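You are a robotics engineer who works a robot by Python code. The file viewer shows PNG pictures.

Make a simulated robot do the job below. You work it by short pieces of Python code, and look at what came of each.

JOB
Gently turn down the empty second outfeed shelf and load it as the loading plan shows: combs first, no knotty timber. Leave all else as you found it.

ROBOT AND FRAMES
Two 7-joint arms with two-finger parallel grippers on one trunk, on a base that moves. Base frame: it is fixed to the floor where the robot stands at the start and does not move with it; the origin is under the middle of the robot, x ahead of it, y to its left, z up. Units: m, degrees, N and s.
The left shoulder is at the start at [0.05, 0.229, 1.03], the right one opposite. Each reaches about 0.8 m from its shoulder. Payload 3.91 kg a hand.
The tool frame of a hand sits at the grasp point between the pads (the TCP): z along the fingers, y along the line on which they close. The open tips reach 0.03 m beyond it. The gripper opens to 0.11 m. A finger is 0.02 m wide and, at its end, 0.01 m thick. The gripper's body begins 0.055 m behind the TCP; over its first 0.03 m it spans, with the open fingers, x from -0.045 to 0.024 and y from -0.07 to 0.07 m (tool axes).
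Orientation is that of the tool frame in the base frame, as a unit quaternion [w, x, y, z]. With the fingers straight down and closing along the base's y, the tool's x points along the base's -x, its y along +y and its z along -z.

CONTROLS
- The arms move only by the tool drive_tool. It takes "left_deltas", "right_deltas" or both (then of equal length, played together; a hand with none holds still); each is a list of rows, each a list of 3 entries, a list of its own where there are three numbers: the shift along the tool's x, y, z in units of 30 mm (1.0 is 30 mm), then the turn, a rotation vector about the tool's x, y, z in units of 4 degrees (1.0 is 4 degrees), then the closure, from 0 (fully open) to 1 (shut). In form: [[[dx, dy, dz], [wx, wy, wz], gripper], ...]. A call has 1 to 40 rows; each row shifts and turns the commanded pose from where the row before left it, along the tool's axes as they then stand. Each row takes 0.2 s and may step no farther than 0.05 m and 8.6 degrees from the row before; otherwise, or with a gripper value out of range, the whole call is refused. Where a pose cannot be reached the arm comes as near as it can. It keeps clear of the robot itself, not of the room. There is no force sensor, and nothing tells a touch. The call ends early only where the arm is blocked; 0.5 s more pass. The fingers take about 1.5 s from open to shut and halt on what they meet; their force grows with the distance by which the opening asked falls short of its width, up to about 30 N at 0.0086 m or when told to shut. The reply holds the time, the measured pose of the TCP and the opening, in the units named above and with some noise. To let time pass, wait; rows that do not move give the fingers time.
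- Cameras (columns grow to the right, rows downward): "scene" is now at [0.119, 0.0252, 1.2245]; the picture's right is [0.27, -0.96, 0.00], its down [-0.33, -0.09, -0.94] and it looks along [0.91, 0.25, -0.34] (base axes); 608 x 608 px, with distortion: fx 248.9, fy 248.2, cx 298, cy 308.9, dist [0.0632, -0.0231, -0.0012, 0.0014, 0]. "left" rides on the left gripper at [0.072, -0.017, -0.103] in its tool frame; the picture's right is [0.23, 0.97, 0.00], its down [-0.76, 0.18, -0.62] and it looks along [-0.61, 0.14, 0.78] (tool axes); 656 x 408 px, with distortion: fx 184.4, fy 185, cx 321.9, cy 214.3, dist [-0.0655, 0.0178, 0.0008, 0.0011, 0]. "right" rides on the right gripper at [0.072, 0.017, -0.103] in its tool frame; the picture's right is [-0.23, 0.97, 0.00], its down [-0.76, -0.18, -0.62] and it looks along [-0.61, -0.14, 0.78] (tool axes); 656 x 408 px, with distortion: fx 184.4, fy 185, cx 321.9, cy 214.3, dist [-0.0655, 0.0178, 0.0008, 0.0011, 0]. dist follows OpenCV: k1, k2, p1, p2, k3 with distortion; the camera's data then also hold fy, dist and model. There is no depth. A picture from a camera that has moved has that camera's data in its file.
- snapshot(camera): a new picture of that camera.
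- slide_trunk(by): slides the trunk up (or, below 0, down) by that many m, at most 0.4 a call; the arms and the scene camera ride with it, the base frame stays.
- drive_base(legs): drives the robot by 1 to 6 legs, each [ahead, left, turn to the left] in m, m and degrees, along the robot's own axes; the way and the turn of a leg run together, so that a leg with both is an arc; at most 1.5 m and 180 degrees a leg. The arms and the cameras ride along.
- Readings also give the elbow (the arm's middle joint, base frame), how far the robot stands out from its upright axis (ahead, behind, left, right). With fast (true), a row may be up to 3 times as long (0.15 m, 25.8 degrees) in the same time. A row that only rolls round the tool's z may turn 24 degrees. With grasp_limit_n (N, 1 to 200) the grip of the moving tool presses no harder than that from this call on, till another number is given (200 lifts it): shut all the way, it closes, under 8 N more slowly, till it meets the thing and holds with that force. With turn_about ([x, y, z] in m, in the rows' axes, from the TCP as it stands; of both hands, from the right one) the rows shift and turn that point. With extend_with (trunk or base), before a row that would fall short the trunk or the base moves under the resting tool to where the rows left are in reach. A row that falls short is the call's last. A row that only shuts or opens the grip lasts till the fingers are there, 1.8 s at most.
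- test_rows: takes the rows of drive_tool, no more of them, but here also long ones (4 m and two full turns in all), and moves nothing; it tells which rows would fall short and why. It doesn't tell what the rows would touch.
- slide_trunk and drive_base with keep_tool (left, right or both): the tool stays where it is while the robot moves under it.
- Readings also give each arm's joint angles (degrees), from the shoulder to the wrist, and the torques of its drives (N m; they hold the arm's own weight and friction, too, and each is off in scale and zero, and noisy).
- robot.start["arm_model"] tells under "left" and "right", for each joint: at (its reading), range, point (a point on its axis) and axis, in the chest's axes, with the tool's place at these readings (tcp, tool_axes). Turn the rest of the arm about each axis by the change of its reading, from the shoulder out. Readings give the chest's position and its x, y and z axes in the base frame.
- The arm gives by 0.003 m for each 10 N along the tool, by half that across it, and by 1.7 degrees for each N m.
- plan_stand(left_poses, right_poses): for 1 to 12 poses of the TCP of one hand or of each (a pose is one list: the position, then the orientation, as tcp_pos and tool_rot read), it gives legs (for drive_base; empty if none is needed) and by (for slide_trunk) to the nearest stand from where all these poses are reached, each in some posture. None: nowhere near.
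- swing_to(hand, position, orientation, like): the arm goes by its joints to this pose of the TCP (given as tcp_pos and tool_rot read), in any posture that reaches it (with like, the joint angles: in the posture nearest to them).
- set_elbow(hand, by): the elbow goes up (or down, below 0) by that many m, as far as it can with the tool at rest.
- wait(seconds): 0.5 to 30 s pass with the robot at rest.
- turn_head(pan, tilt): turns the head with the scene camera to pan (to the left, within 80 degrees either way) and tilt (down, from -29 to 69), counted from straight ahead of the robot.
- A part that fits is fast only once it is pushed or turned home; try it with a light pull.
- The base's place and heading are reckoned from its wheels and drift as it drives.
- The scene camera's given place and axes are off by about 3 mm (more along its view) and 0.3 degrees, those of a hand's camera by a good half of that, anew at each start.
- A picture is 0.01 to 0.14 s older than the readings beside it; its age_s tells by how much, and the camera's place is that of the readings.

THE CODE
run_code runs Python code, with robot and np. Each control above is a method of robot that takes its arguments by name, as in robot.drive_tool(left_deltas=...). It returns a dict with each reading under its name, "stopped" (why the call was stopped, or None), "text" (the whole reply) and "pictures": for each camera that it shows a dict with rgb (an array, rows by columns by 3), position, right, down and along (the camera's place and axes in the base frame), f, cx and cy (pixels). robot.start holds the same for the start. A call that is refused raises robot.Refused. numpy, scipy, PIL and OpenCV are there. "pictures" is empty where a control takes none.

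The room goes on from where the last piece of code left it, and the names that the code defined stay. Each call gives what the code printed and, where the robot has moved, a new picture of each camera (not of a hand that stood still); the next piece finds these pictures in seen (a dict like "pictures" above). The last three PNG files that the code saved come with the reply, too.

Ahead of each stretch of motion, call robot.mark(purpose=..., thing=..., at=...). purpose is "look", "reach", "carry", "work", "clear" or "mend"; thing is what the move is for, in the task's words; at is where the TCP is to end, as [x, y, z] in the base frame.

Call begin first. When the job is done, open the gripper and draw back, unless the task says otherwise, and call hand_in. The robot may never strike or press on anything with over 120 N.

Request:
begin()

```text
The code runs in /workdir/runs/start0.
clock: 0.0
left_tcp_pos: [0.336, 0.1124, 1.1798]
left_tool_rot: [0.0, 0.0, 1.0, -0.001]
left_grip_width: 0.1099
left_joint angles: [139.1, 29.5, -88.6, 90.5, 135.7, -112.4, 71.1]
left_joint torques: [9.55, -0.62, 4.06, -3.65, 0.1, 0.03, 0.05]
left_elbow: [0.2354, 0.363, 1.2426]
right_tcp_pos: [0.3943, -0.1333, 1.2388]
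right_tool_rot: [0.0, 0.001, 1.0, 0.0]
right_grip_width: 0.1098
right_joint angles: [150.9, 19.6, -112.1, 65.1, -38.3, 115.2, -133.9]
right_joint torques: [9.5, -0.33, 3.04, -3.46, 0.01, -0.02, -0.06]
right_elbow: [0.2048, -0.3163, 1.2886]
trunk travel left (down, up): [-0.25, 0.253]
robot x, y, heading: [-0.0007, -0.0014, -0.1]
stands out: [0.442, 0.295, 0.425, 0.388]
chest position: [0.0, -0.0001, 1.0306]
chest axes: [[1.0, 0.0, 0.0], [0.0, 1.0, 0.0], [0.0, 0.0, 1.0]]
head pan, tilt: [15.7, 19.8]
at 0 s; pictures: scene, right, left
```

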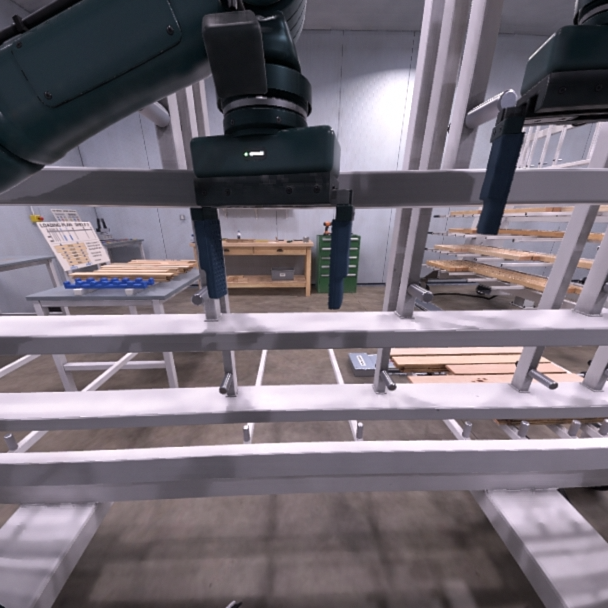

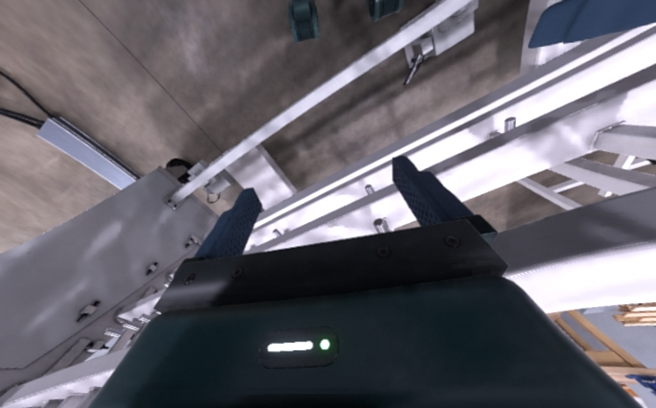

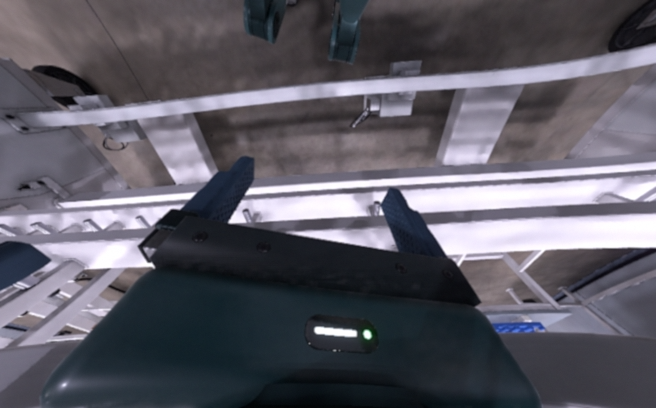

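```python
import numpy as np, cv2, json
from PIL import Image
s=robot.start
for k,v in s.items():
    if k not in('pictures','text','arm_model'): print(k,v)
print(json.dumps(s['arm_model'],default=lambda o:o.tolist()))
for k,p in s['pictures'].items():
    print(k,{a:b for a,b in p.items() if a!='rgb'})
def save(rgb,name,box=None,sc=2):
    im=Image.fromarray(np.asarray(rgb).astype(np.uint8))
    if box: im=im.crop(box)
    im=im.resize((int(im.width*sc),int(im.height*sc)),Image.LANCZOS); im.save(name)
save(s['pictures']['scene']['rgb'],'a.png',sc=2)
save(s['pictures']['scene']['rgb'],'b.png',box=(0,180,240,340),sc=5)
print([m for m in dir(robot) if not m.startswith('_')])
```

```text
stopped None
clock 0.0
left_tcp_pos [0.336, 0.1124, 1.1798]
left_tool_rot [0.0, 0.0, 1.0, -0.001]
left_grip_width 0.1099
left_joint angles [139.1, 29.5, -88.6, 90.5, 135.7, -112.4, 71.1]
left_joint torques [9.55, -0.62, 4.06, -3.65, 0.1, 0.03, 0.05]
left_elbow [0.2354, 0.363, 1.2426]
right_tcp_pos [0.3943, -0.1333, 1.2388]
right_tool_rot [0.0, 0.001, 1.0, 0.0]
right_grip_width 0.1098
right_joint angles [150.9, 19.6, -112.1, 65.1, -38.3, 115.2, -133.9]
right_joint torques [9.5, -0.33, 3.04, -3.46, 0.01, -0.02, -0.06]
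right_elbow [0.2048, -0.3163, 1.2886]
trunk travel left (down, up) [-0.25, 0.253]
robot x, y, heading [-0.0007, -0.0014, -0.1]
stands out [0.442, 0.295, 0.425, 0.388]
chest position [0.0, -0.0001, 1.0306]
chest axes [[1.0, 0.0, 0.0], [0.0, 1.0, 0.0], [0.0, 0.0, 1.0]]
head pan, tilt [15.7, 19.8]
{"left": {"at": [139.06, 29.5, -88.62, 90.47, 135.65, -112.41, 71.1], "range": [[-66.0, 170.0], [-23.0, 147.0], [-147.0, 147.0], [2.0, 144.0], [-164.0, 164.0], [-115.0, 115.0], [-172.0, 172.0]], "point": [[0.05, 0.1646, 0.0], [0.05, 0.229, 0.0], [0.103, 0.2748, 0.0611], [0.2329, 0.3643, 0.2116], [0.2731, 0.29, 0.2615], [0.3343, 0.1117, 0.3394], [0.3343, 0.1117, 0.2844]], "axis": [[0.0, -1.0, 0.0], [-0.7554, 0.0, 0.6553], [-0.5703, -0.4924, -0.6574], [0.7629, -0.0209, -0.6462], [-0.2997, 0.8741, -0.3821], [-0.946, -0.3243, 0.0003], [0.0, 0.001, 1.0]], "slides": [false, false, false, false, false, false, false], "tcp": [0.3343, 0.1115, 0.1494], "tool_axes": [[-1.0, -0.0004, 0.0], [-0.0004, 1.0, -0.001], [0.0, -0.001, -1.0]]}, "right": {"at": [150.9, 19.58, -112.06, 65.13, -38.3, 115.16, -133.88], "range": [[-66.0, 170.0], [-23.0, 147.0], [-147.0, 147.0], [2.0, 144.0], [-164.0, 164.0], [-115.0, 115.0], [-172.0, 172.0]], "point": [[0.05, -0.1646, 0.0], [0.05, -0.229, 0.0], [0.0926, -0.2602, 0.0766], [0.2016, -0.3154, 0.257], [0.2662, -0.2664, 0.3121], [0.3942, -0.1335, 0.3992], [0.3942, -0.1334, 0.3442]], "axis": [[0.0, -1.0, 0.0], [0.8738, 0.0, -0.4863], [0.4582, -0.3352, 0.8232], [-0.7485, 0.3539, 0.5607], [0.6276, 0.6512, 0.4268], [-0.7202, 0.6938, 0.0003], [0.001, 0.0015, -1.0]], "slides": [false, false, false, false, false, false, false], "tcp": [0.3944, -0.1332, 0.2092], "tool_axes": [[-1.0, 0.0009, -0.001], [0.0009, 1.0, 0.0015], [0.001, 0.0015, -1.0]]}}
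scene {'position': array([0.119 , 0.0252, 1.2245]), 'right': array([ 0.2706, -0.9627,  0.    ]), 'down': array([-0.3253, -0.0914, -0.9412]), 'along': array([ 0.9061,  0.2547, -0.3379]), 'f': 248.9, 'cx': 298.0, 'cy': 308.9, 'fy': 248.2, 'dist': array([ 0.0632, -0.0231, -0.0012,  0.0014,  0.    ]), 'model': 'radial', 'age_s': 0.116}
right {'position': array([ 0.3226, -0.1169,  1.3443]), 'right': array([0.2271, 0.9738, 0.0022]), 'down': array([ 0.7605, -0.1788,  0.6242]), 'along': array([ 0.6082, -0.1401, -0.7813]), 'f': 184.4, 'cx': 321.9, 'cy': 214.3, 'fy': 185.0, 'dist': array([-0.0655,  0.0178,  0.0008,  0.0011,  0.    ]), 'model': 'radial', 'age_s': 0.106}
left {'position': array([0.2613, 0.0947, 1.2826]), 'right': array([-0.2287,  0.9735, -0.0014]), 'down': array([0.7614, 0.1798, 0.6229]), 'along': array([ 0.6066,  0.1415, -0.7824]), 'f': 184.4, 'cx': 321.9, 'cy': 214.3, 'fy': 185.0, 'dist': array([-0.0655,  0.0178,  0.0008,  0.0011,  0.    ]), 'model': 'radial', 'age_s': 0.122}
['Refused', 'start']
at 0 s; pictures: a.png, b.png
```

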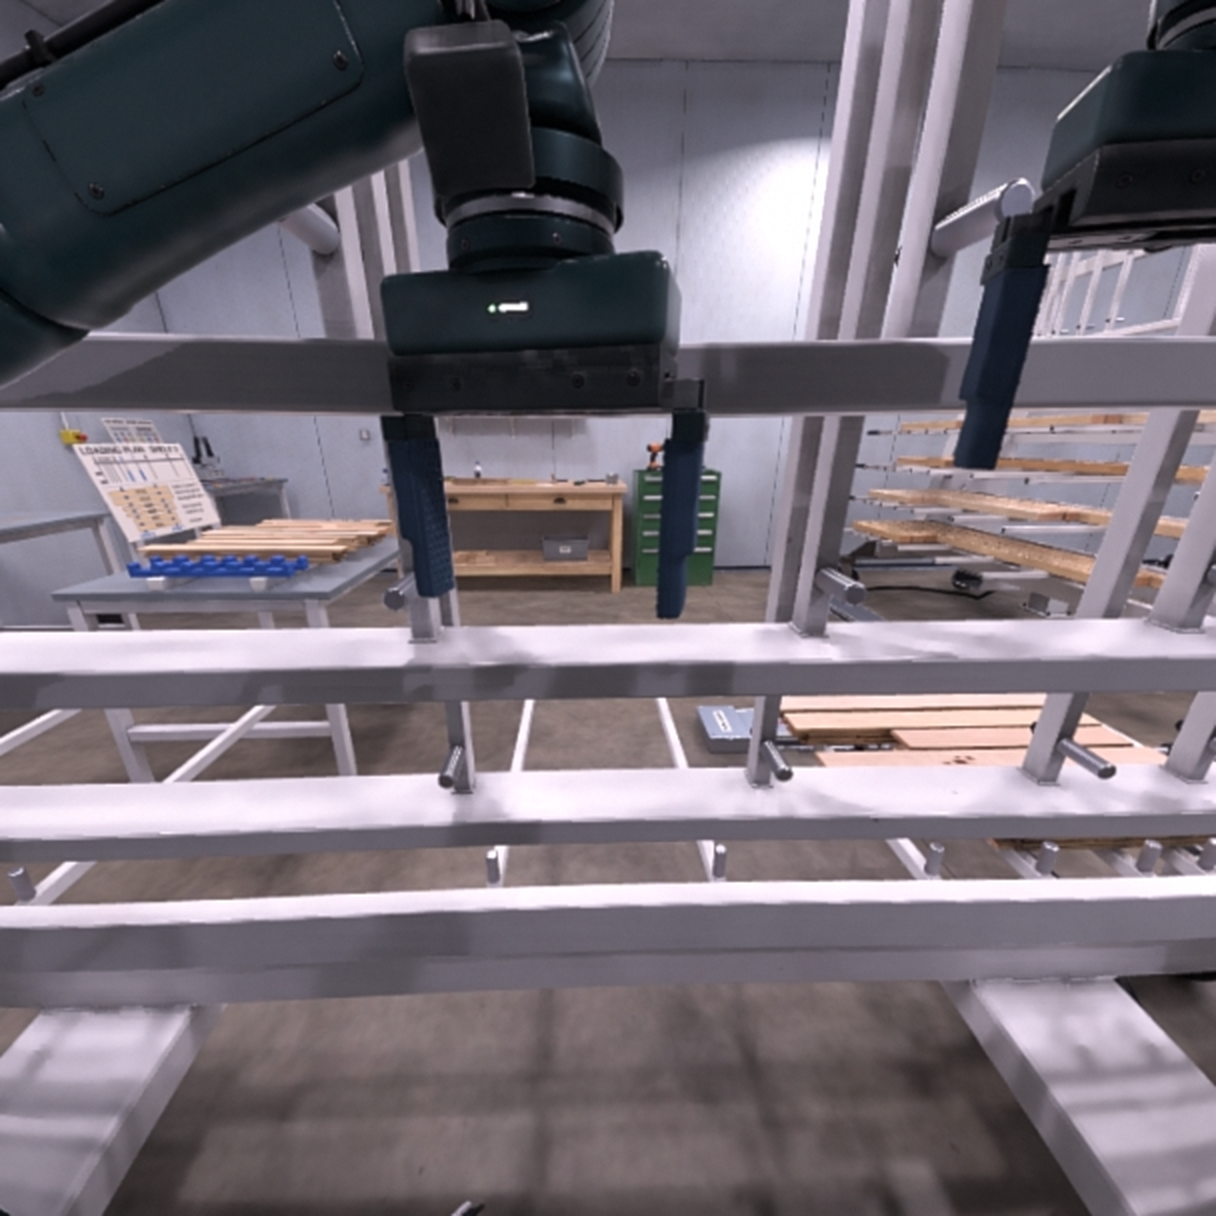

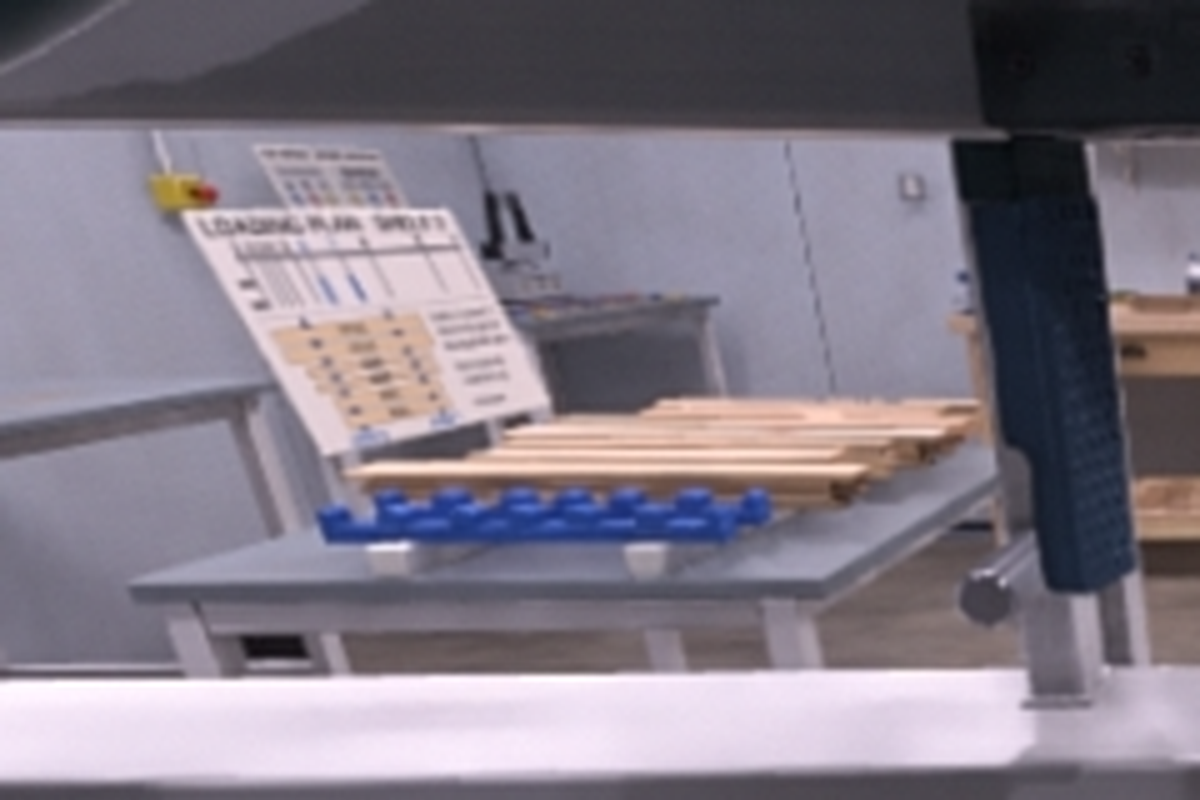

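```python
PICS={}
def keep(name,p):
    PICS[name]={k:(np.array(v) if isinstance(v,(np.ndarray,list)) else v) for k,v in p.items()}
    return PICS[name]
keep('s0',s['pictures']['scene']);keep('l0',s['pictures']['left']);keep('r0',s['pictures']['right'])
robot.mark(purpose='look',thing='outfeed shelf',at=[0.336,0.112,1.18])
r=robot.turn_head(pan=70,tilt=20)
print(r['text']); print(r['pictures'].keys())
p=r['pictures'].get('scene') or robot.snapshot(camera='scene')['pictures']['scene']
keep('s1',p); save(p['rgb'],'a.png')
r=robot.turn_head(pan=-65,tilt=20)
p=r['pictures'].get('scene') or robot.snapshot(camera='scene')['pictures']['scene']
keep('s2',p); save(p['rgb'],'b.png')
```

```text
clock: 1.6
left_tcp_pos: [0.336, 0.1124, 1.1798]
left_tool_rot: [0.0, 0.0, 1.0, -0.001]
left_grip_width: 0.1099
left_joint angles: [139.1, 29.5, -88.6, 90.5, 135.7, -112.4, 71.1]
left_joint torques: [9.48, -0.59, 4.46, -3.75, 0.07, 0.03, 0.05]
left_elbow: [0.2354, 0.363, 1.2426]
right_tcp_pos: [0.3943, -0.1333, 1.2388]
right_tool_rot: [0.0, 0.001, 1.0, 0.0]
right_grip_width: 0.1098
right_joint angles: [150.9, 19.6, -112.1, 65.1, -38.3, 115.2, -133.9]
right_joint torques: [9.42, -0.49, 2.98, -3.34, 0.01, -0.03, -0.07]
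right_elbow: [0.2048, -0.3163, 1.2886]
trunk travel left (down, up): [-0.25, 0.253]
robot x, y, heading: [-0.0007, -0.0014, -0.1]
stands out: [0.442, 0.295, 0.425, 0.388]
chest position: [0.0, -0.0001, 1.0306]
chest axes: [[1.0, 0.0, 0.0], [0.0, 1.0, 0.0], [0.0, 0.0, 1.0]]
head pan, tilt: [69.9, 19.9]
dict_keys([])
at 4 s; pictures: scene, a.png, b.png
```

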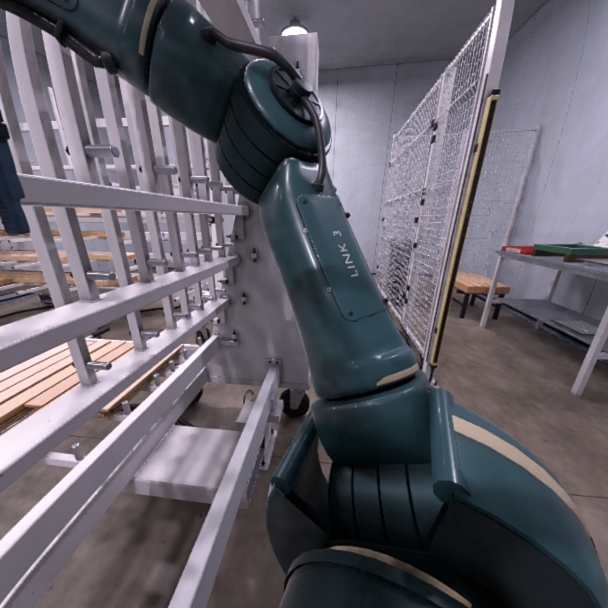

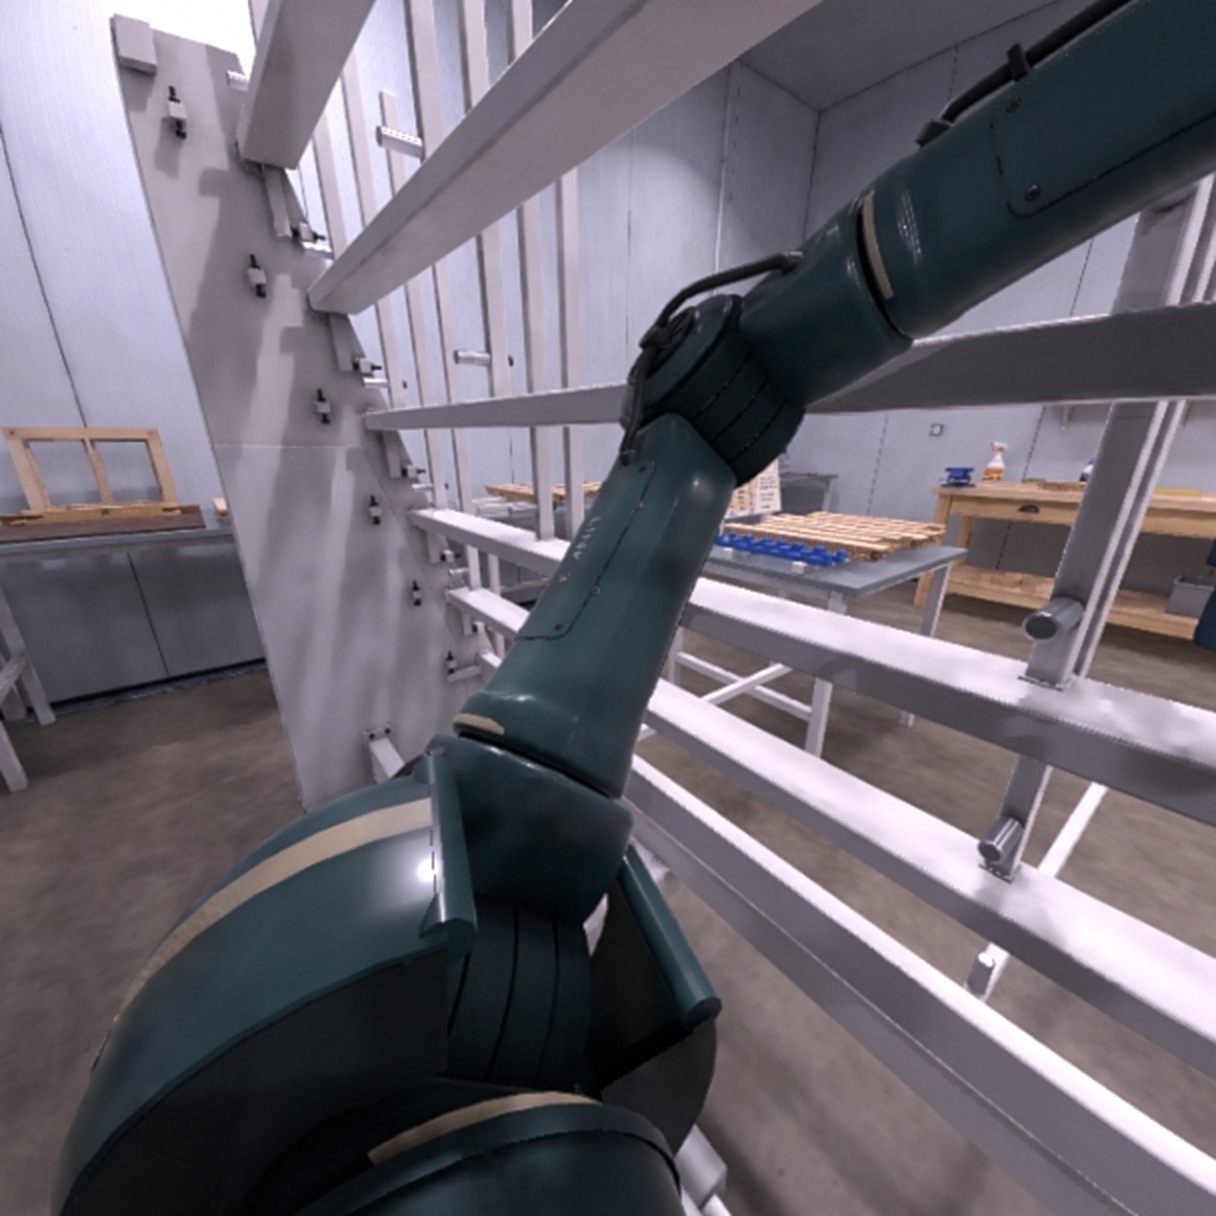

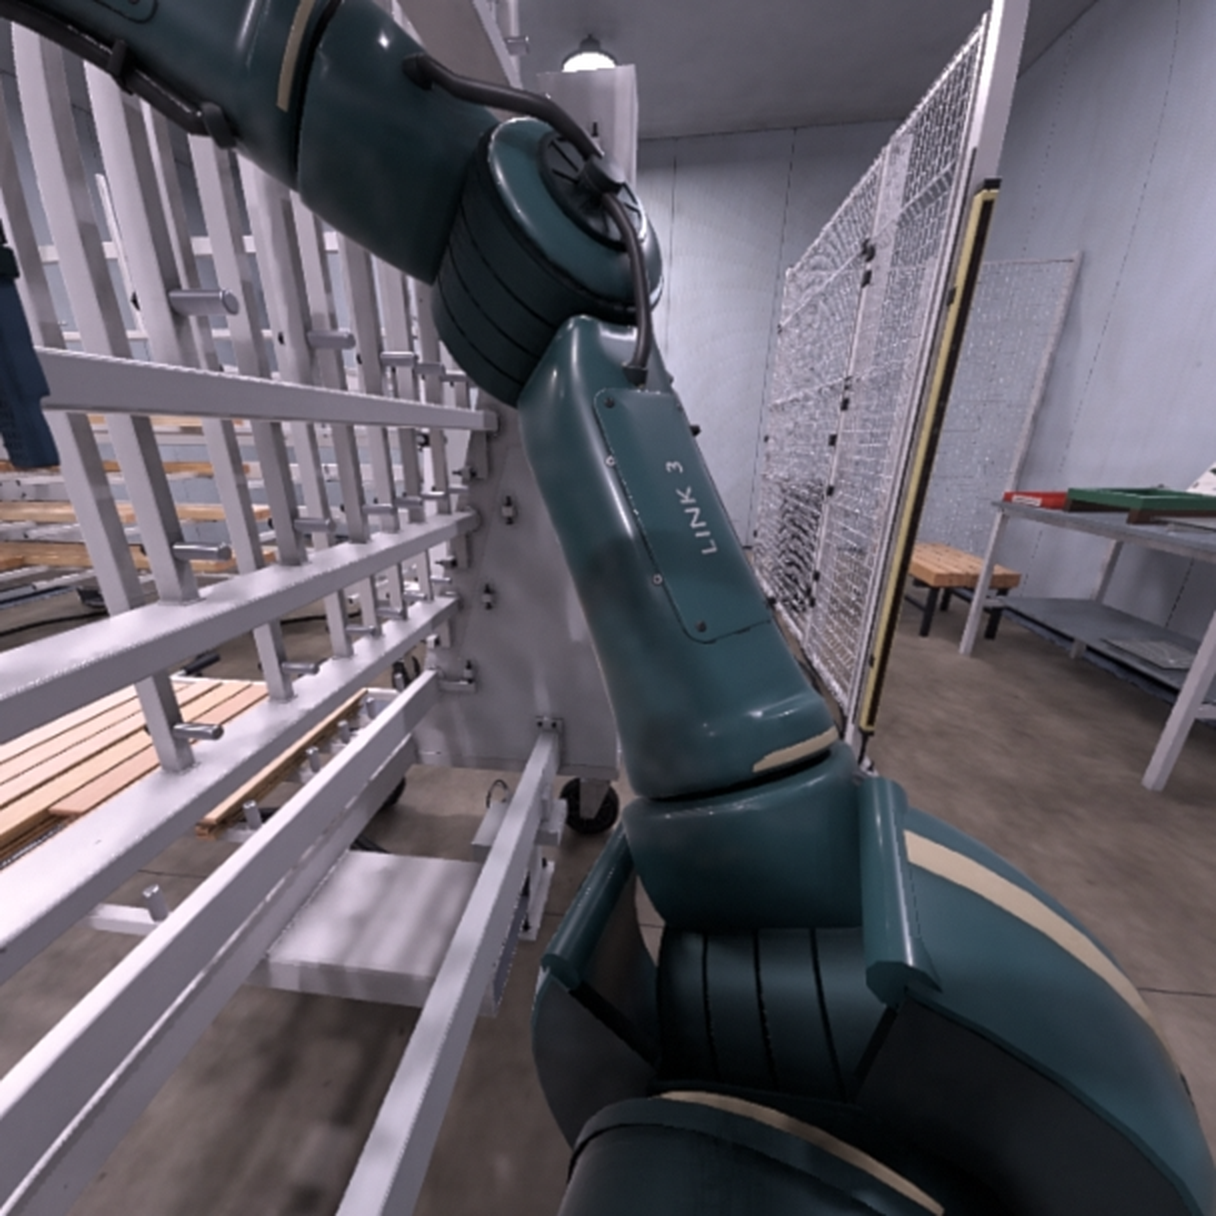

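```python
def KD(p):
    return np.array([[p['f'],0,p['cx']],[0,p.get('fy',p['f']),p['cy']],[0,0,1.]]),np.array(p['dist'],float)
def RR(p): return np.stack([p['right'],p['down'],p['along']],1)
def ray(p,u,v):
    if isinstance(p,str): p=PICS[p]
    K,D=KD(p)
    n=cv2.undistortPointsIter(np.array([[[u,v]]],float),K,D,None,None,(cv2.TERM_CRITERIA_COUNT|cv2.TERM_CRITERIA_EPS,100,1e-9))[0,0]
    d=RR(p)@np.array([n[0],n[1],1.]); return np.array(p['position'],float),d/np.linalg.norm(d)
def onz(p,u,v,z=0):
    o,d=ray(p,u,v); return o+d*(z-o[2])/d[2]
def onplane(p,u,v,P0,n):
    o,d=ray(p,u,v); n=np.array(n,float); return o+d*((np.array(P0)-o)@n)/(d@n)
def proj(p,X):
    if isinstance(p,str): p=PICS[p]
    X=np.atleast_2d(np.array(X,float)); c=(X-p['position'])@RR(p)
    K,D=KD(p); x=c[:,0]/c[:,2]; y=c[:,1]/c[:,2]; r2=x*x+y*y
    k=1+D[0]*r2+D[1]*r2**2+D[4]*r2**3
    xd=x*k+2*D[2]*x*y+D[3]*(r2+2*x*x); yd=y*k+D[2]*(r2+2*y*y)+2*D[3]*x*y
    uv=np.stack([K[0,0]*xd+K[0,2],K[1,1]*yd+K[1,2]],1)
    lim=4.0 if p['f']>200 else 9
    uv[(c[:,2]<=0.005)|(r2>lim)]=-1e4
    return uv
def tri(*obs):
    A=np.zeros((3,3));b=np.zeros(3);rs=[]
    for p,u,v in obs:
        o,d=ray(p,u,v);M=np.eye(3)-np.outer(d,d);A+=M;b+=M@o;rs.append((o,M))
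    X=np.linalg.solve(A,b); return X,[round(float(np.linalg.norm(M@(X-o))),4) for o,M in rs]
np.set_printoptions(precision=4,suppress=True,linewidth=150)
keep('s2',PICS['s2'])
def linedir(p,lines):
    N=[]
    for a,b in lines:
        n=np.cross(ray(p,*a)[1],ray(p,*b)[1]);N.append(n/np.linalg.norm(n))
    N=np.array(N); 
    return [np.degrees(np.arctan2(n[1],n[0])) for n in N]
print(linedir('s0',[((0,453),(608,439)),((0,394),(608,381)),((0,316),(608,309)),((0,504),(600,487))]))
print('floor')
for nm,p,uv in [('R wheel','s2',(295,417)),('fence post','s2',(432,385)),('fence far','s2',(377,280)),('table leg R','s2',(576,395)),('table leg R2','s2',(483,327)),
  ('cab L','s1',(30,359)),('cab R','s1',(133,335)),('left table leg','s1',(8,395)),('left table leg2','s1',(25,362)),('tbl leg','s1',(407,380)),('tbl leg far','s1',(453,362)),('bench leg','s1',(460,302)),
  ('green','s0',(320,292)),('bench','s0',(308,295)),('tbl leg','s0',(175,390))]:
    print(nm,onz(p,*uv))
```

```text
[np.float64(-162.63041633238433), np.float64(-162.2662669172796), np.float64(-162.4246765229701), np.float64(-162.55110193075137)]
floor
R wheel [ 0.6364 -1.2544  0.    ]
fence post [-0.1738 -2.0115  0.    ]
fence far [ 0.7465 -5.4602  0.    ]
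table leg R [-1.0872 -2.3295  0.    ]
table leg R2 [-0.7327 -3.4888  0.    ]
cab L [-1.5141  2.8332  0.    ]
cab R [-0.7759  3.0858  0.    ]
left table leg [-1.3774  2.2544  0.    ]
left table leg2 [-1.5259  2.7837  0.    ]
tbl leg [1.4636 1.389  0.    ]
tbl leg far [2.0403 1.4693 0.    ]
bench leg [3.6391 2.6979 0.    ]
green [4.3754 0.8118 0.    ]
bench [4.1338 0.9747 0.    ]
tbl leg [1.3989 1.3508 0.    ]
at 4 s; pictures: none, as the robot has not moved
```

```python
TH=np.radians(17.5)
def Rz(a): return np.array([[np.cos(a),-np.sin(a),0],[np.sin(a),np.cos(a),0],[0,0,1]])
def toR(X): return np.array(X,float)@Rz(TH)
def frR(X): return np.array(X,float)@Rz(TH).T
def topdown(p,z,ur,vr,res,fr=frR):
    if isinstance(p,str): p=PICS[p]
    us=np.arange(ur[1],ur[0],-res); vs=np.arange(vr[1],vr[0],-res)
    U,V=np.meshgrid(us,vs,indexing='ij'); X=fr(np.stack([U.ravel(),V.ravel(),np.full(U.size,z)],1))
    uv=proj(p,X).astype(np.float32).reshape(U.shape+(2,))
    return cv2.remap(p['rgb'].astype(np.uint8),uv[...,0],uv[...,1],cv2.INTER_CUBIC)
def grid(im,ur,vr,res,step):
    im=im.copy()
    for u in np.arange(np.ceil(ur[0]/step)*step,ur[1],step):
        y=int(round((ur[1]-u)/res)); cv2.line(im,(0,y),(im.shape[1],y),(0,255,0),1); cv2.putText(im,'%.2f'%u,(2,y-2),0,0.4,(255,255,0),1)
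    for v in np.arange(np.ceil(vr[0]/step)*step,vr[1],step):
        x=int(round((vr[1]-v)/res)); cv2.line(im,(x,0),(x,im.shape[0]),(0,255,0),1); cv2.putText(im,'%.2f'%v,(x+2,12),0,0.4,(255,255,0),1)
    return im
for nm,p,uv in [('R wheel','s2',(295,417)),('fence post','s2',(432,385)),('fence far','s2',(377,280)),('table leg R','s2',(576,395)),('table leg R2','s2',(483,327)),
  ('cab L','s1',(30,359)),('cab R','s1',(133,335)),('left table leg','s1',(8,395)),('left table leg2','s1',(25,362)),('tbl leg','s1',(407,380)),('tbl leg far','s1',(453,362)),('bench leg','s1',(460,302)),
  ('green','s0',(320,292)),('bench','s0',(308,295)),('tbl leg','s0',(175,390)),('tbl leg','s0',(72,392))]:
    print(nm,toR(onz(p,*uv)))
save(PICS['l0']['rgb'],'a.png');save(PICS['r0']['rgb'],'b.png')
# pins seen in scene and left cam
for o in [(('s0',246,425),('l0',378,203)),(('s0',360,423),('l0',246,211))]:
    X,e=tri(*o);print(toR(X),e)
save(PICS['s1']['rgb'],'c.png',box=(0,180,330,460),sc=4)
```

```text
R wheel [ 0.2297 -1.3877  0.    ]
fence post [-0.7706 -1.8661  0.    ]
fence far [-0.93  -5.432  0.   ]
table leg R [-1.7374 -1.8947  0.    ]
table leg R2 [-1.7479 -3.107   0.    ]
cab L [-0.5921  3.1574  0.    ]
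cab R [0.188  3.1763 0.    ]
left table leg [-0.6358  2.5642  0.    ]
left table leg2 [-0.6182  3.1137  0.    ]
tbl leg [1.8136 0.8846 0.    ]
tbl leg far [2.3876 0.7877 0.    ]
bench leg [4.282  1.4788 0.    ]
green [ 4.417  -0.5415  0.    ]
bench [ 4.2356 -0.3135  0.    ]
tbl leg [1.7404 0.8676 0.    ]
tbl leg [1.7551 1.6103 0.    ]
[0.6519 0.144  0.7345] [0.0418, 0.0418]
[ 0.5161 -0.169   0.8914] [0.0484, 0.0484]
at 4 s; pictures: a.png, b.png, c.png
```

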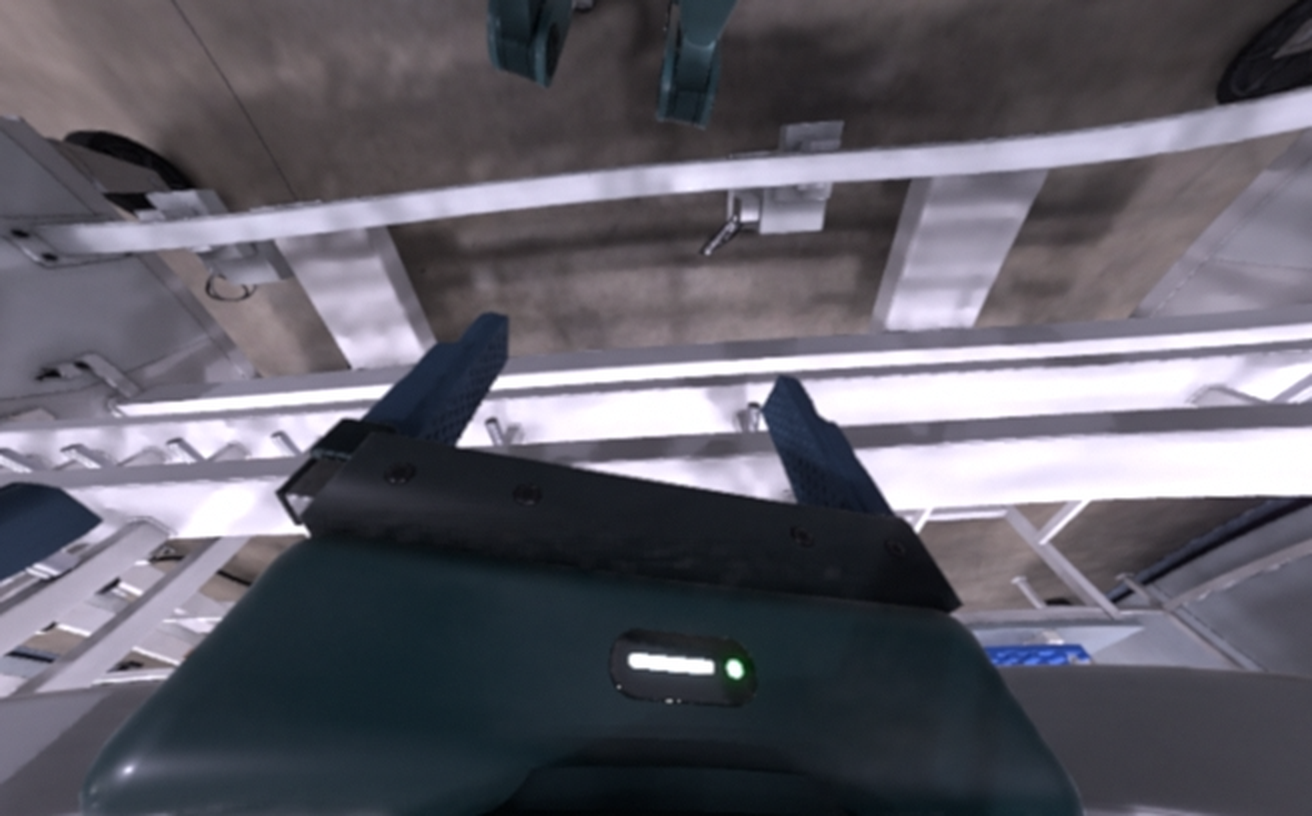

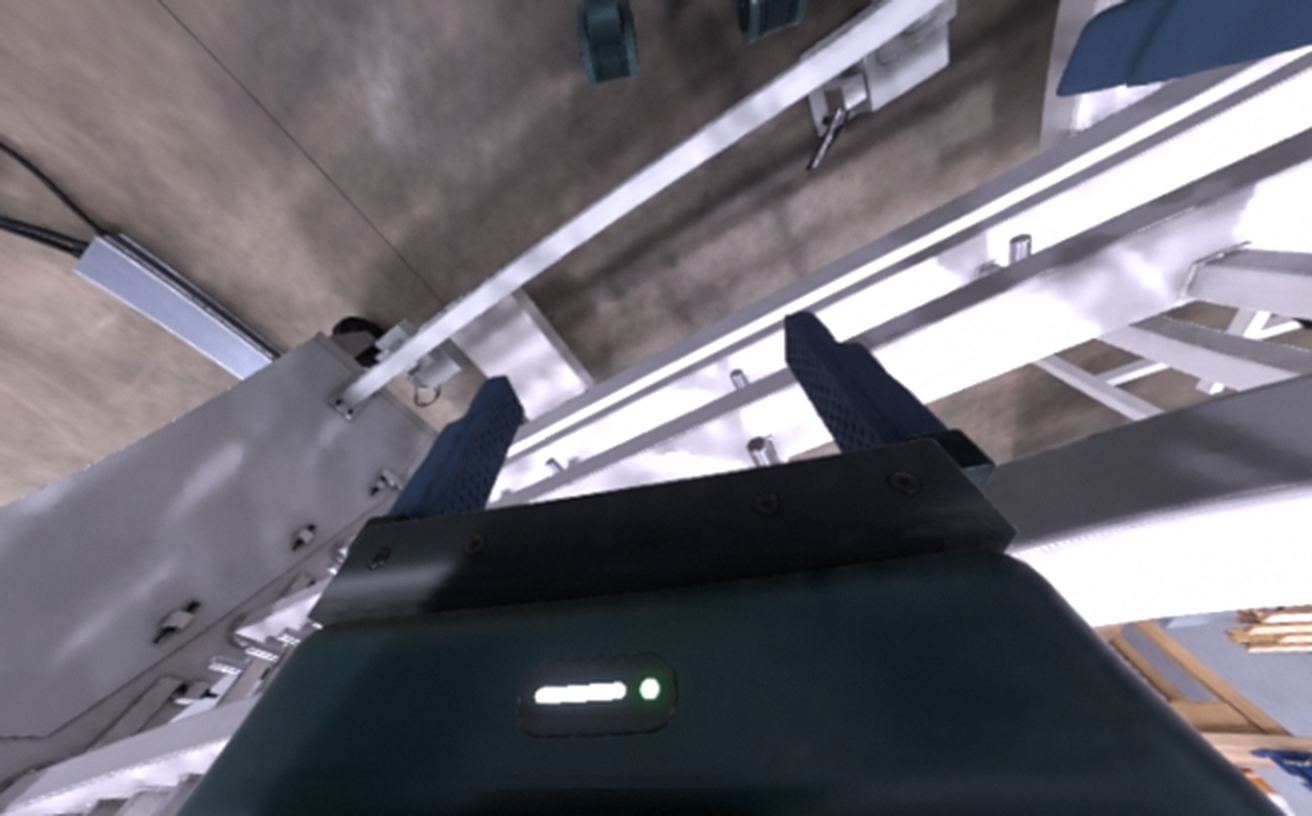

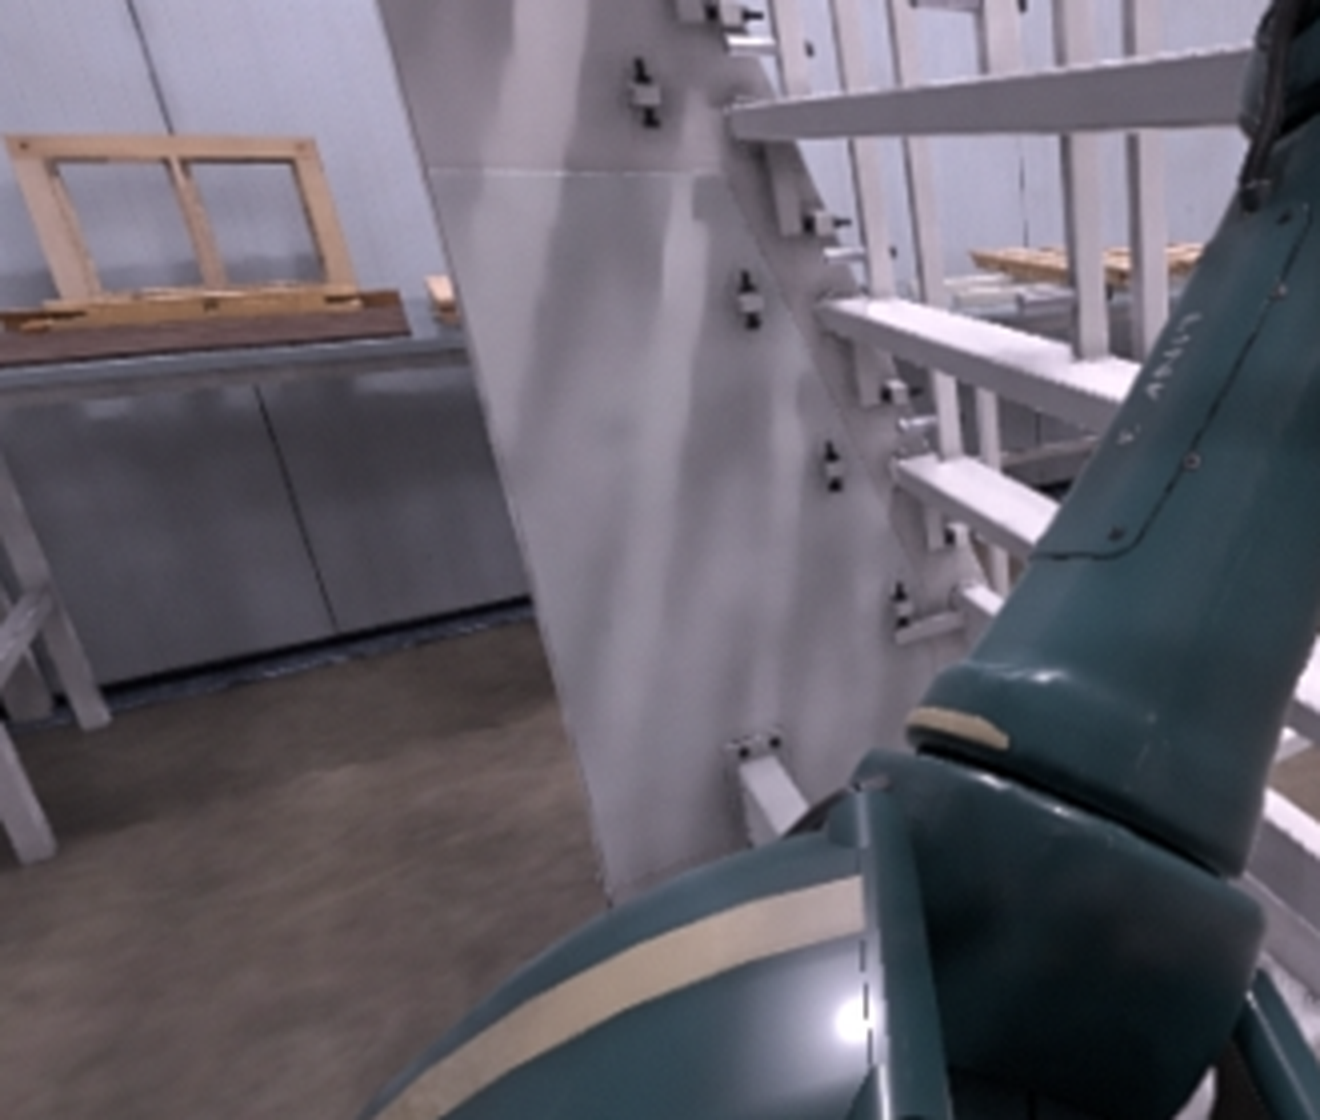

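```python
def tri2(*obs,to=None):
    # line along v : solve (u,z)
    to=to or toR
    A=[];b=[]
    for p,u,v in obs:
        o,d=ray(p,u,v);o=to(o);d=to(o*0+d)-to(o*0);n=np.array([-d[2],d[0]]);n/=np.linalg.norm(n);A.append(n);b.append(n@o[[0,2]])
    A=np.array(A);b=np.array(b);x=np.linalg.lstsq(A,b,rcond=None)[0];return x,A@x-b
def onu(p,u,v,U): return toR(onplane(p,u,v,frR([U,0,0]),frR([1,0,0])))
def onv(p,u,v,V): return toR(onplane(p,u,v,frR([0,V,0]),frR([0,1,0])))
print('low bar top front edge',tri2(('s2',168,608),('l0',300,103),('r0',330,104)))
print('low bar top back edge',tri2(('s2',205,580),('l0',300,87),('r0',330,88)))
print('beam3 top back edge',tri2(('s0',300,333),('l0',560,224),('r0',440,205)))
print('beam3 top front edge',tri2(('s0',300,313),('l0',560,250),('r0',520,172)))
for U in (0.28,0.3,0.33): print(onu('s1',189,371,U),onu('s2',273,366,U))
for V in (1.1,1.25): print(onv('s1',152,402,V),onv('s1',107,222,V),onv('s1',56,10,V))
```

```text
low bar top front edge (array([0.3922, 0.3433]), array([ 0.0007,  0.0093, -0.01  ]))
low bar top back edge (array([0.3337, 0.3279]), array([ 0.0011,  0.0111, -0.0122]))
beam3 top back edge (array([0.5958, 1.0004]), array([ 0.0004,  0.0213, -0.0217]))
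beam3 top front edge (array([0.5735, 1.0553]), array([ 0.0017, -0.0052,  0.0036]))
[0.28   1.0927 0.5988] [ 0.28   -1.0537  0.5941]
[0.3    1.198  0.5347] [ 0.3    -1.1332  0.5415]
[0.33   1.356  0.4386] [ 0.33   -1.2523  0.4627]
[0.128  1.1    0.5111] [0.1274 1.1    1.2064] [0.1242 1.1    1.7044]
[0.1343 1.25   0.4077] [0.1336 1.25   1.2038] [0.1299 1.25   1.774 ]
at 4 s; pictures: none, as the robot has not moved
```

```python
ST={}
def upd(r):
    for k,v in r.items():
        if k not in('pictures','text'): ST[k]=v
    return r
upd(r)
def pose(): 
    x,y,h=ST['robot x, y, heading']; return np.array([x,y,0.]),np.radians(h)
def show(r=None):
    if r is not None: upd(r)
    P,h=pose()
    print('t',ST['clock'],'stopped',ST['stopped'],'| base R',toR(P)[:2],round(np.degrees(h-TH),2),'| chest z',ST['chest position'][2],'out',ST['stands out'])
    for a in('left','right'): print(' ',a,'R',toR(ST[a+'_tcp_pos']),'w',ST[a+'_grip_width'],'q',ST[a+'_joint angles'],'elb',toR(ST[a+'_elbow']))
def leg(P0,h0,P1,h1):
    d=(np.array(P1,float)-P0)@Rz(h0); th=(h1-h0+np.pi)%(2*np.pi)-np.pi
    if abs(th)<1e-6: t=d[:2]
    else:
        V=np.array([[np.sin(th),-(1-np.cos(th))],[1-np.cos(th),np.sin(th)]])/th; t=np.linalg.solve(V,d[:2])
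    return [float(t[0]),float(t[1]),float(np.degrees(th))]
def legsR(wps):
    P,h=pose();L=[]
    for u,v,a in wps:
        P1=frR([u,v,0]);h1=TH+np.radians(a);L.append(leg(P,h,P1,h1));P,h=P1,h1
    return L
def snap(name,cam='scene',sc=2,fn=None):
    r=upd(robot.snapshot(camera=cam)); p=keep(name,r['pictures'][cam])
    if fn: save(p['rgb'],fn,sc=sc)
    return p
L=legsR([(-0.5,0.05,25)]);print(L)
robot.mark(purpose='reach',thing='second outfeed shelf (way round the rack)',at=frR([-0.2,0.3,1.18]).tolist())
r=robot.drive_base(legs=L);show(r)
r=upd(robot.turn_head(pan=55,tilt=20))
snap('s3',fn='a.png')
```

```text
[[-0.5061504872212423, 0.08516213537308735, 42.599999999999994]]
t 7.5 stopped None | base R [-0.4872  0.0505] 24.4 | chest z 1.0295 out [0.442, 0.295, 0.425, 0.388]
  left R [-0.2297  0.2894  1.1807] w 0.1099 q [139.1, 29.5, -88.6, 90.5, 135.7, -112.4, 71.1] elb [-0.426   0.4792  1.2428]
  right R [-0.0737  0.0919  1.2387] w 0.1098 q [150.9, 19.6, -112.1, 65.1, -38.3, 115.2, -133.9] elb [-0.1756 -0.1528  1.284 ]
at 10 s; pictures: scene, right, left, a.png
```

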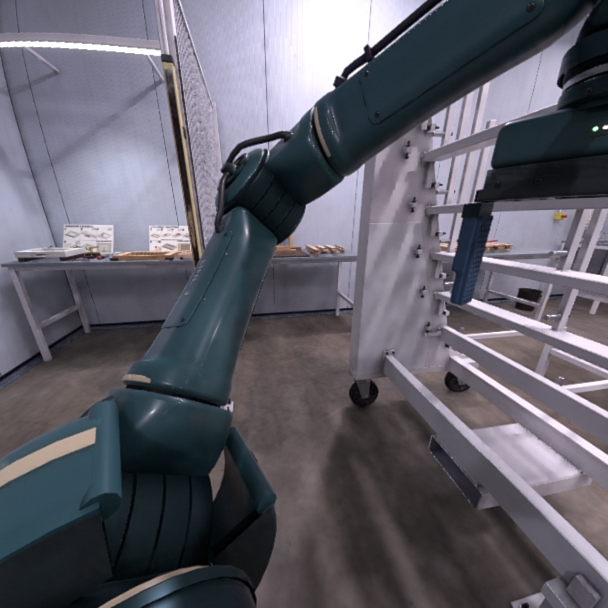

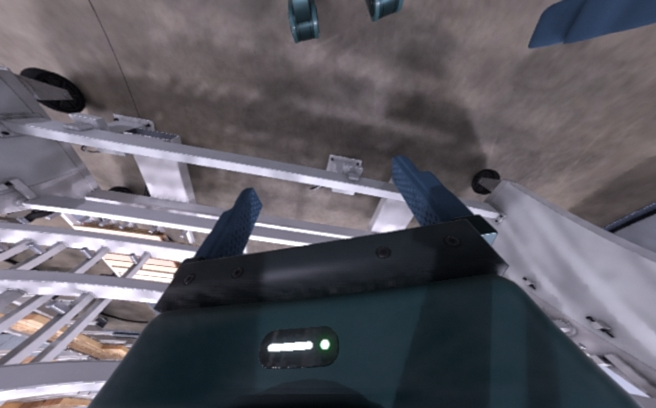

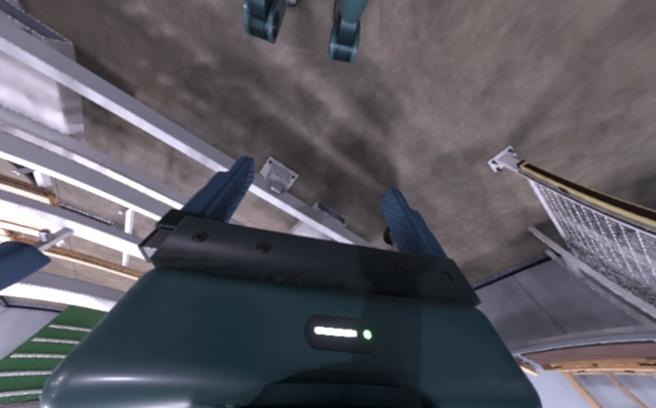

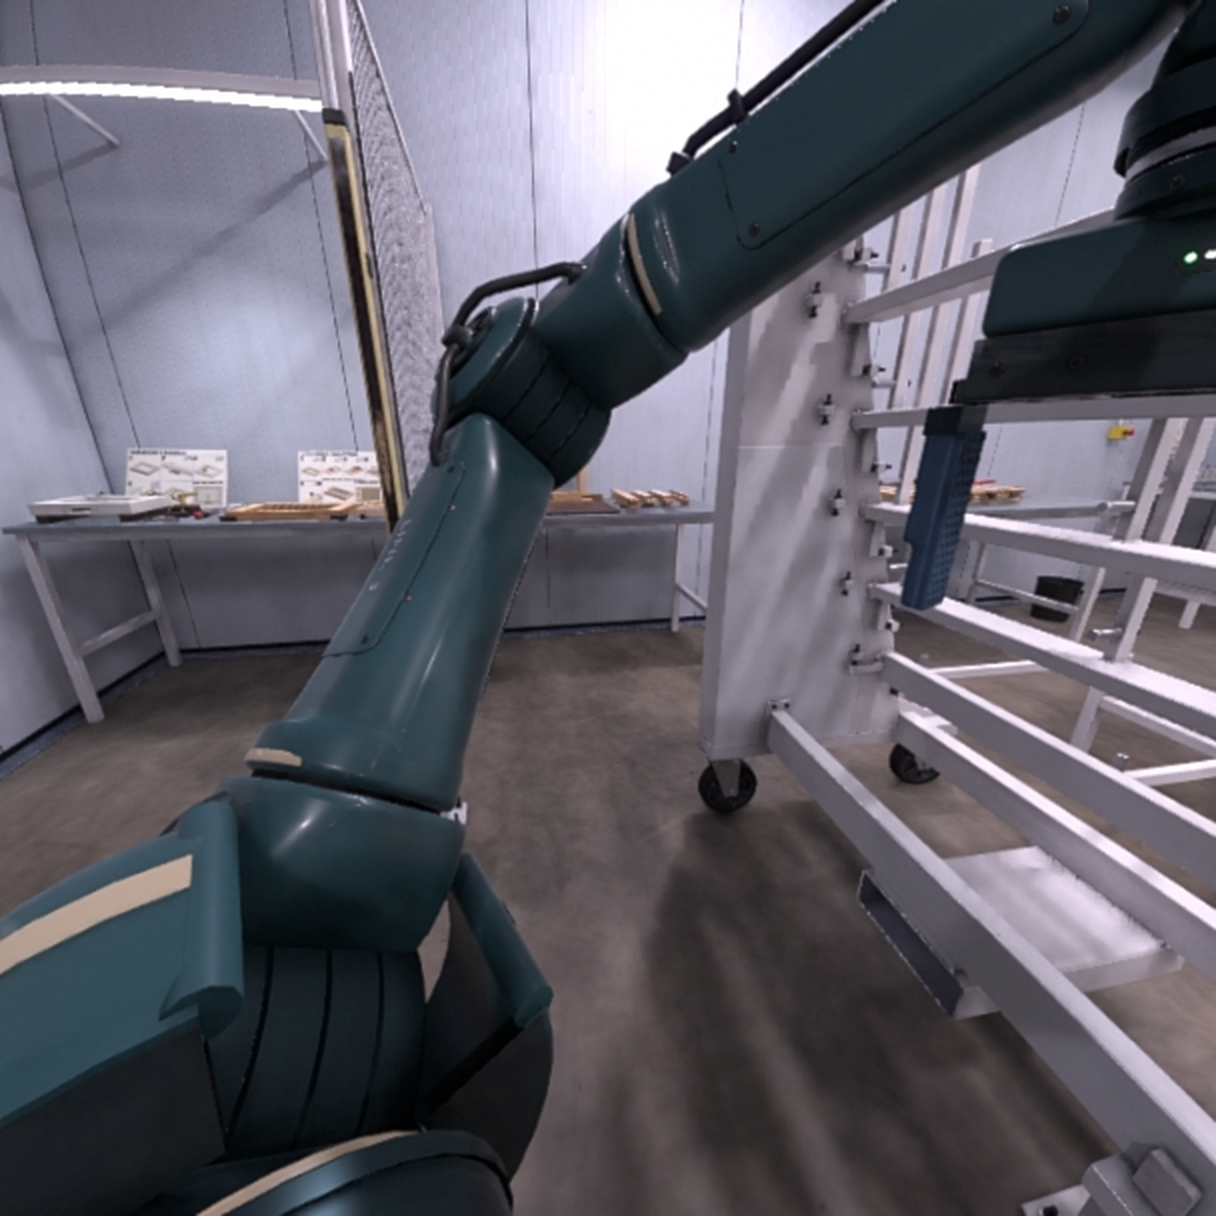

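```python
keep('l3',seen['left']);keep('r3',seen['right'])
print('post foot l3',toR(onz('l3',503,160)),toR(onz('l3',490,162)),toR(onz('l3',509,147)),toR(onz('l3',496,171)))
print('post foot s3',toR(onz('s3',230,409)))
print('wheel',toR(onz('s3',364,405)),toR(onz('s3',458,391)))
for o in [(('s3',389,353),('s1',189,367)),(('s3',371,223),('s1',107,222)),(('s3',428,210),('s1',183,209)),(('s3',413,205),('s1',161,203)),(('s3',418,251),('s1',187,255)),(('s3',407,150),('s1',128,137))]:
    X,e=tri(*o);print(toR(X),e)
for nm,uv in [('leg',(47,360)),('leg',(87,333)),('leg',(337,316)),('wall',(260,318)),('bin',(527,310)),('leg',(538,375))]: print(nm,toR(onz('s3',*uv)))
print('fence far', toR(onz('l3',530,228)),toR(onz('l3',552,253)))
save(PICS['l3']['rgb'],'a.png',box=(400,100,656,408),sc=4)
save(PICS['s3']['rgb'],'b.png',box=(340,100,608,440),sc=4)
```

```text
post foot l3 [-0.7229  1.6229  0.    ] [-0.6524  1.5605  0.    ] [-0.7899  1.5513  0.    ] [-0.6513  1.6763  0.    ]
post foot s3 [-0.6488  1.5888  0.    ]
wheel [0.2623 1.4602 0.    ] [1.0108 1.4869 0.    ]
[0.3339 1.3594 0.4601] [0.0003, 0.0003]
[0.1381 1.3583 1.2008] [0.0012, 0.0012]
[0.4218 1.3501 1.2563] [0.002, 0.002]
[0.3376 1.349  1.2781] [0.0008, 0.0008]
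[0.4072 1.3501 1.0582] [0.0014, 0.0014]
[0.2687 1.3539 1.5008] [0.0009, 0.0009]
leg [-2.2944  2.5485  0.    ]
leg [-2.279   3.1183  0.    ]
leg [0.6307 3.1023 0.    ]
wall [-0.383   3.2172  0.    ]
bin [3.2417 2.8477 0.    ]
leg [1.7935 1.5601 0.    ]
fence far [-0.6182  2.6195  0.    ] [-0.6453  3.2873  0.    ]
at 10 s; pictures: a.png, b.png
```

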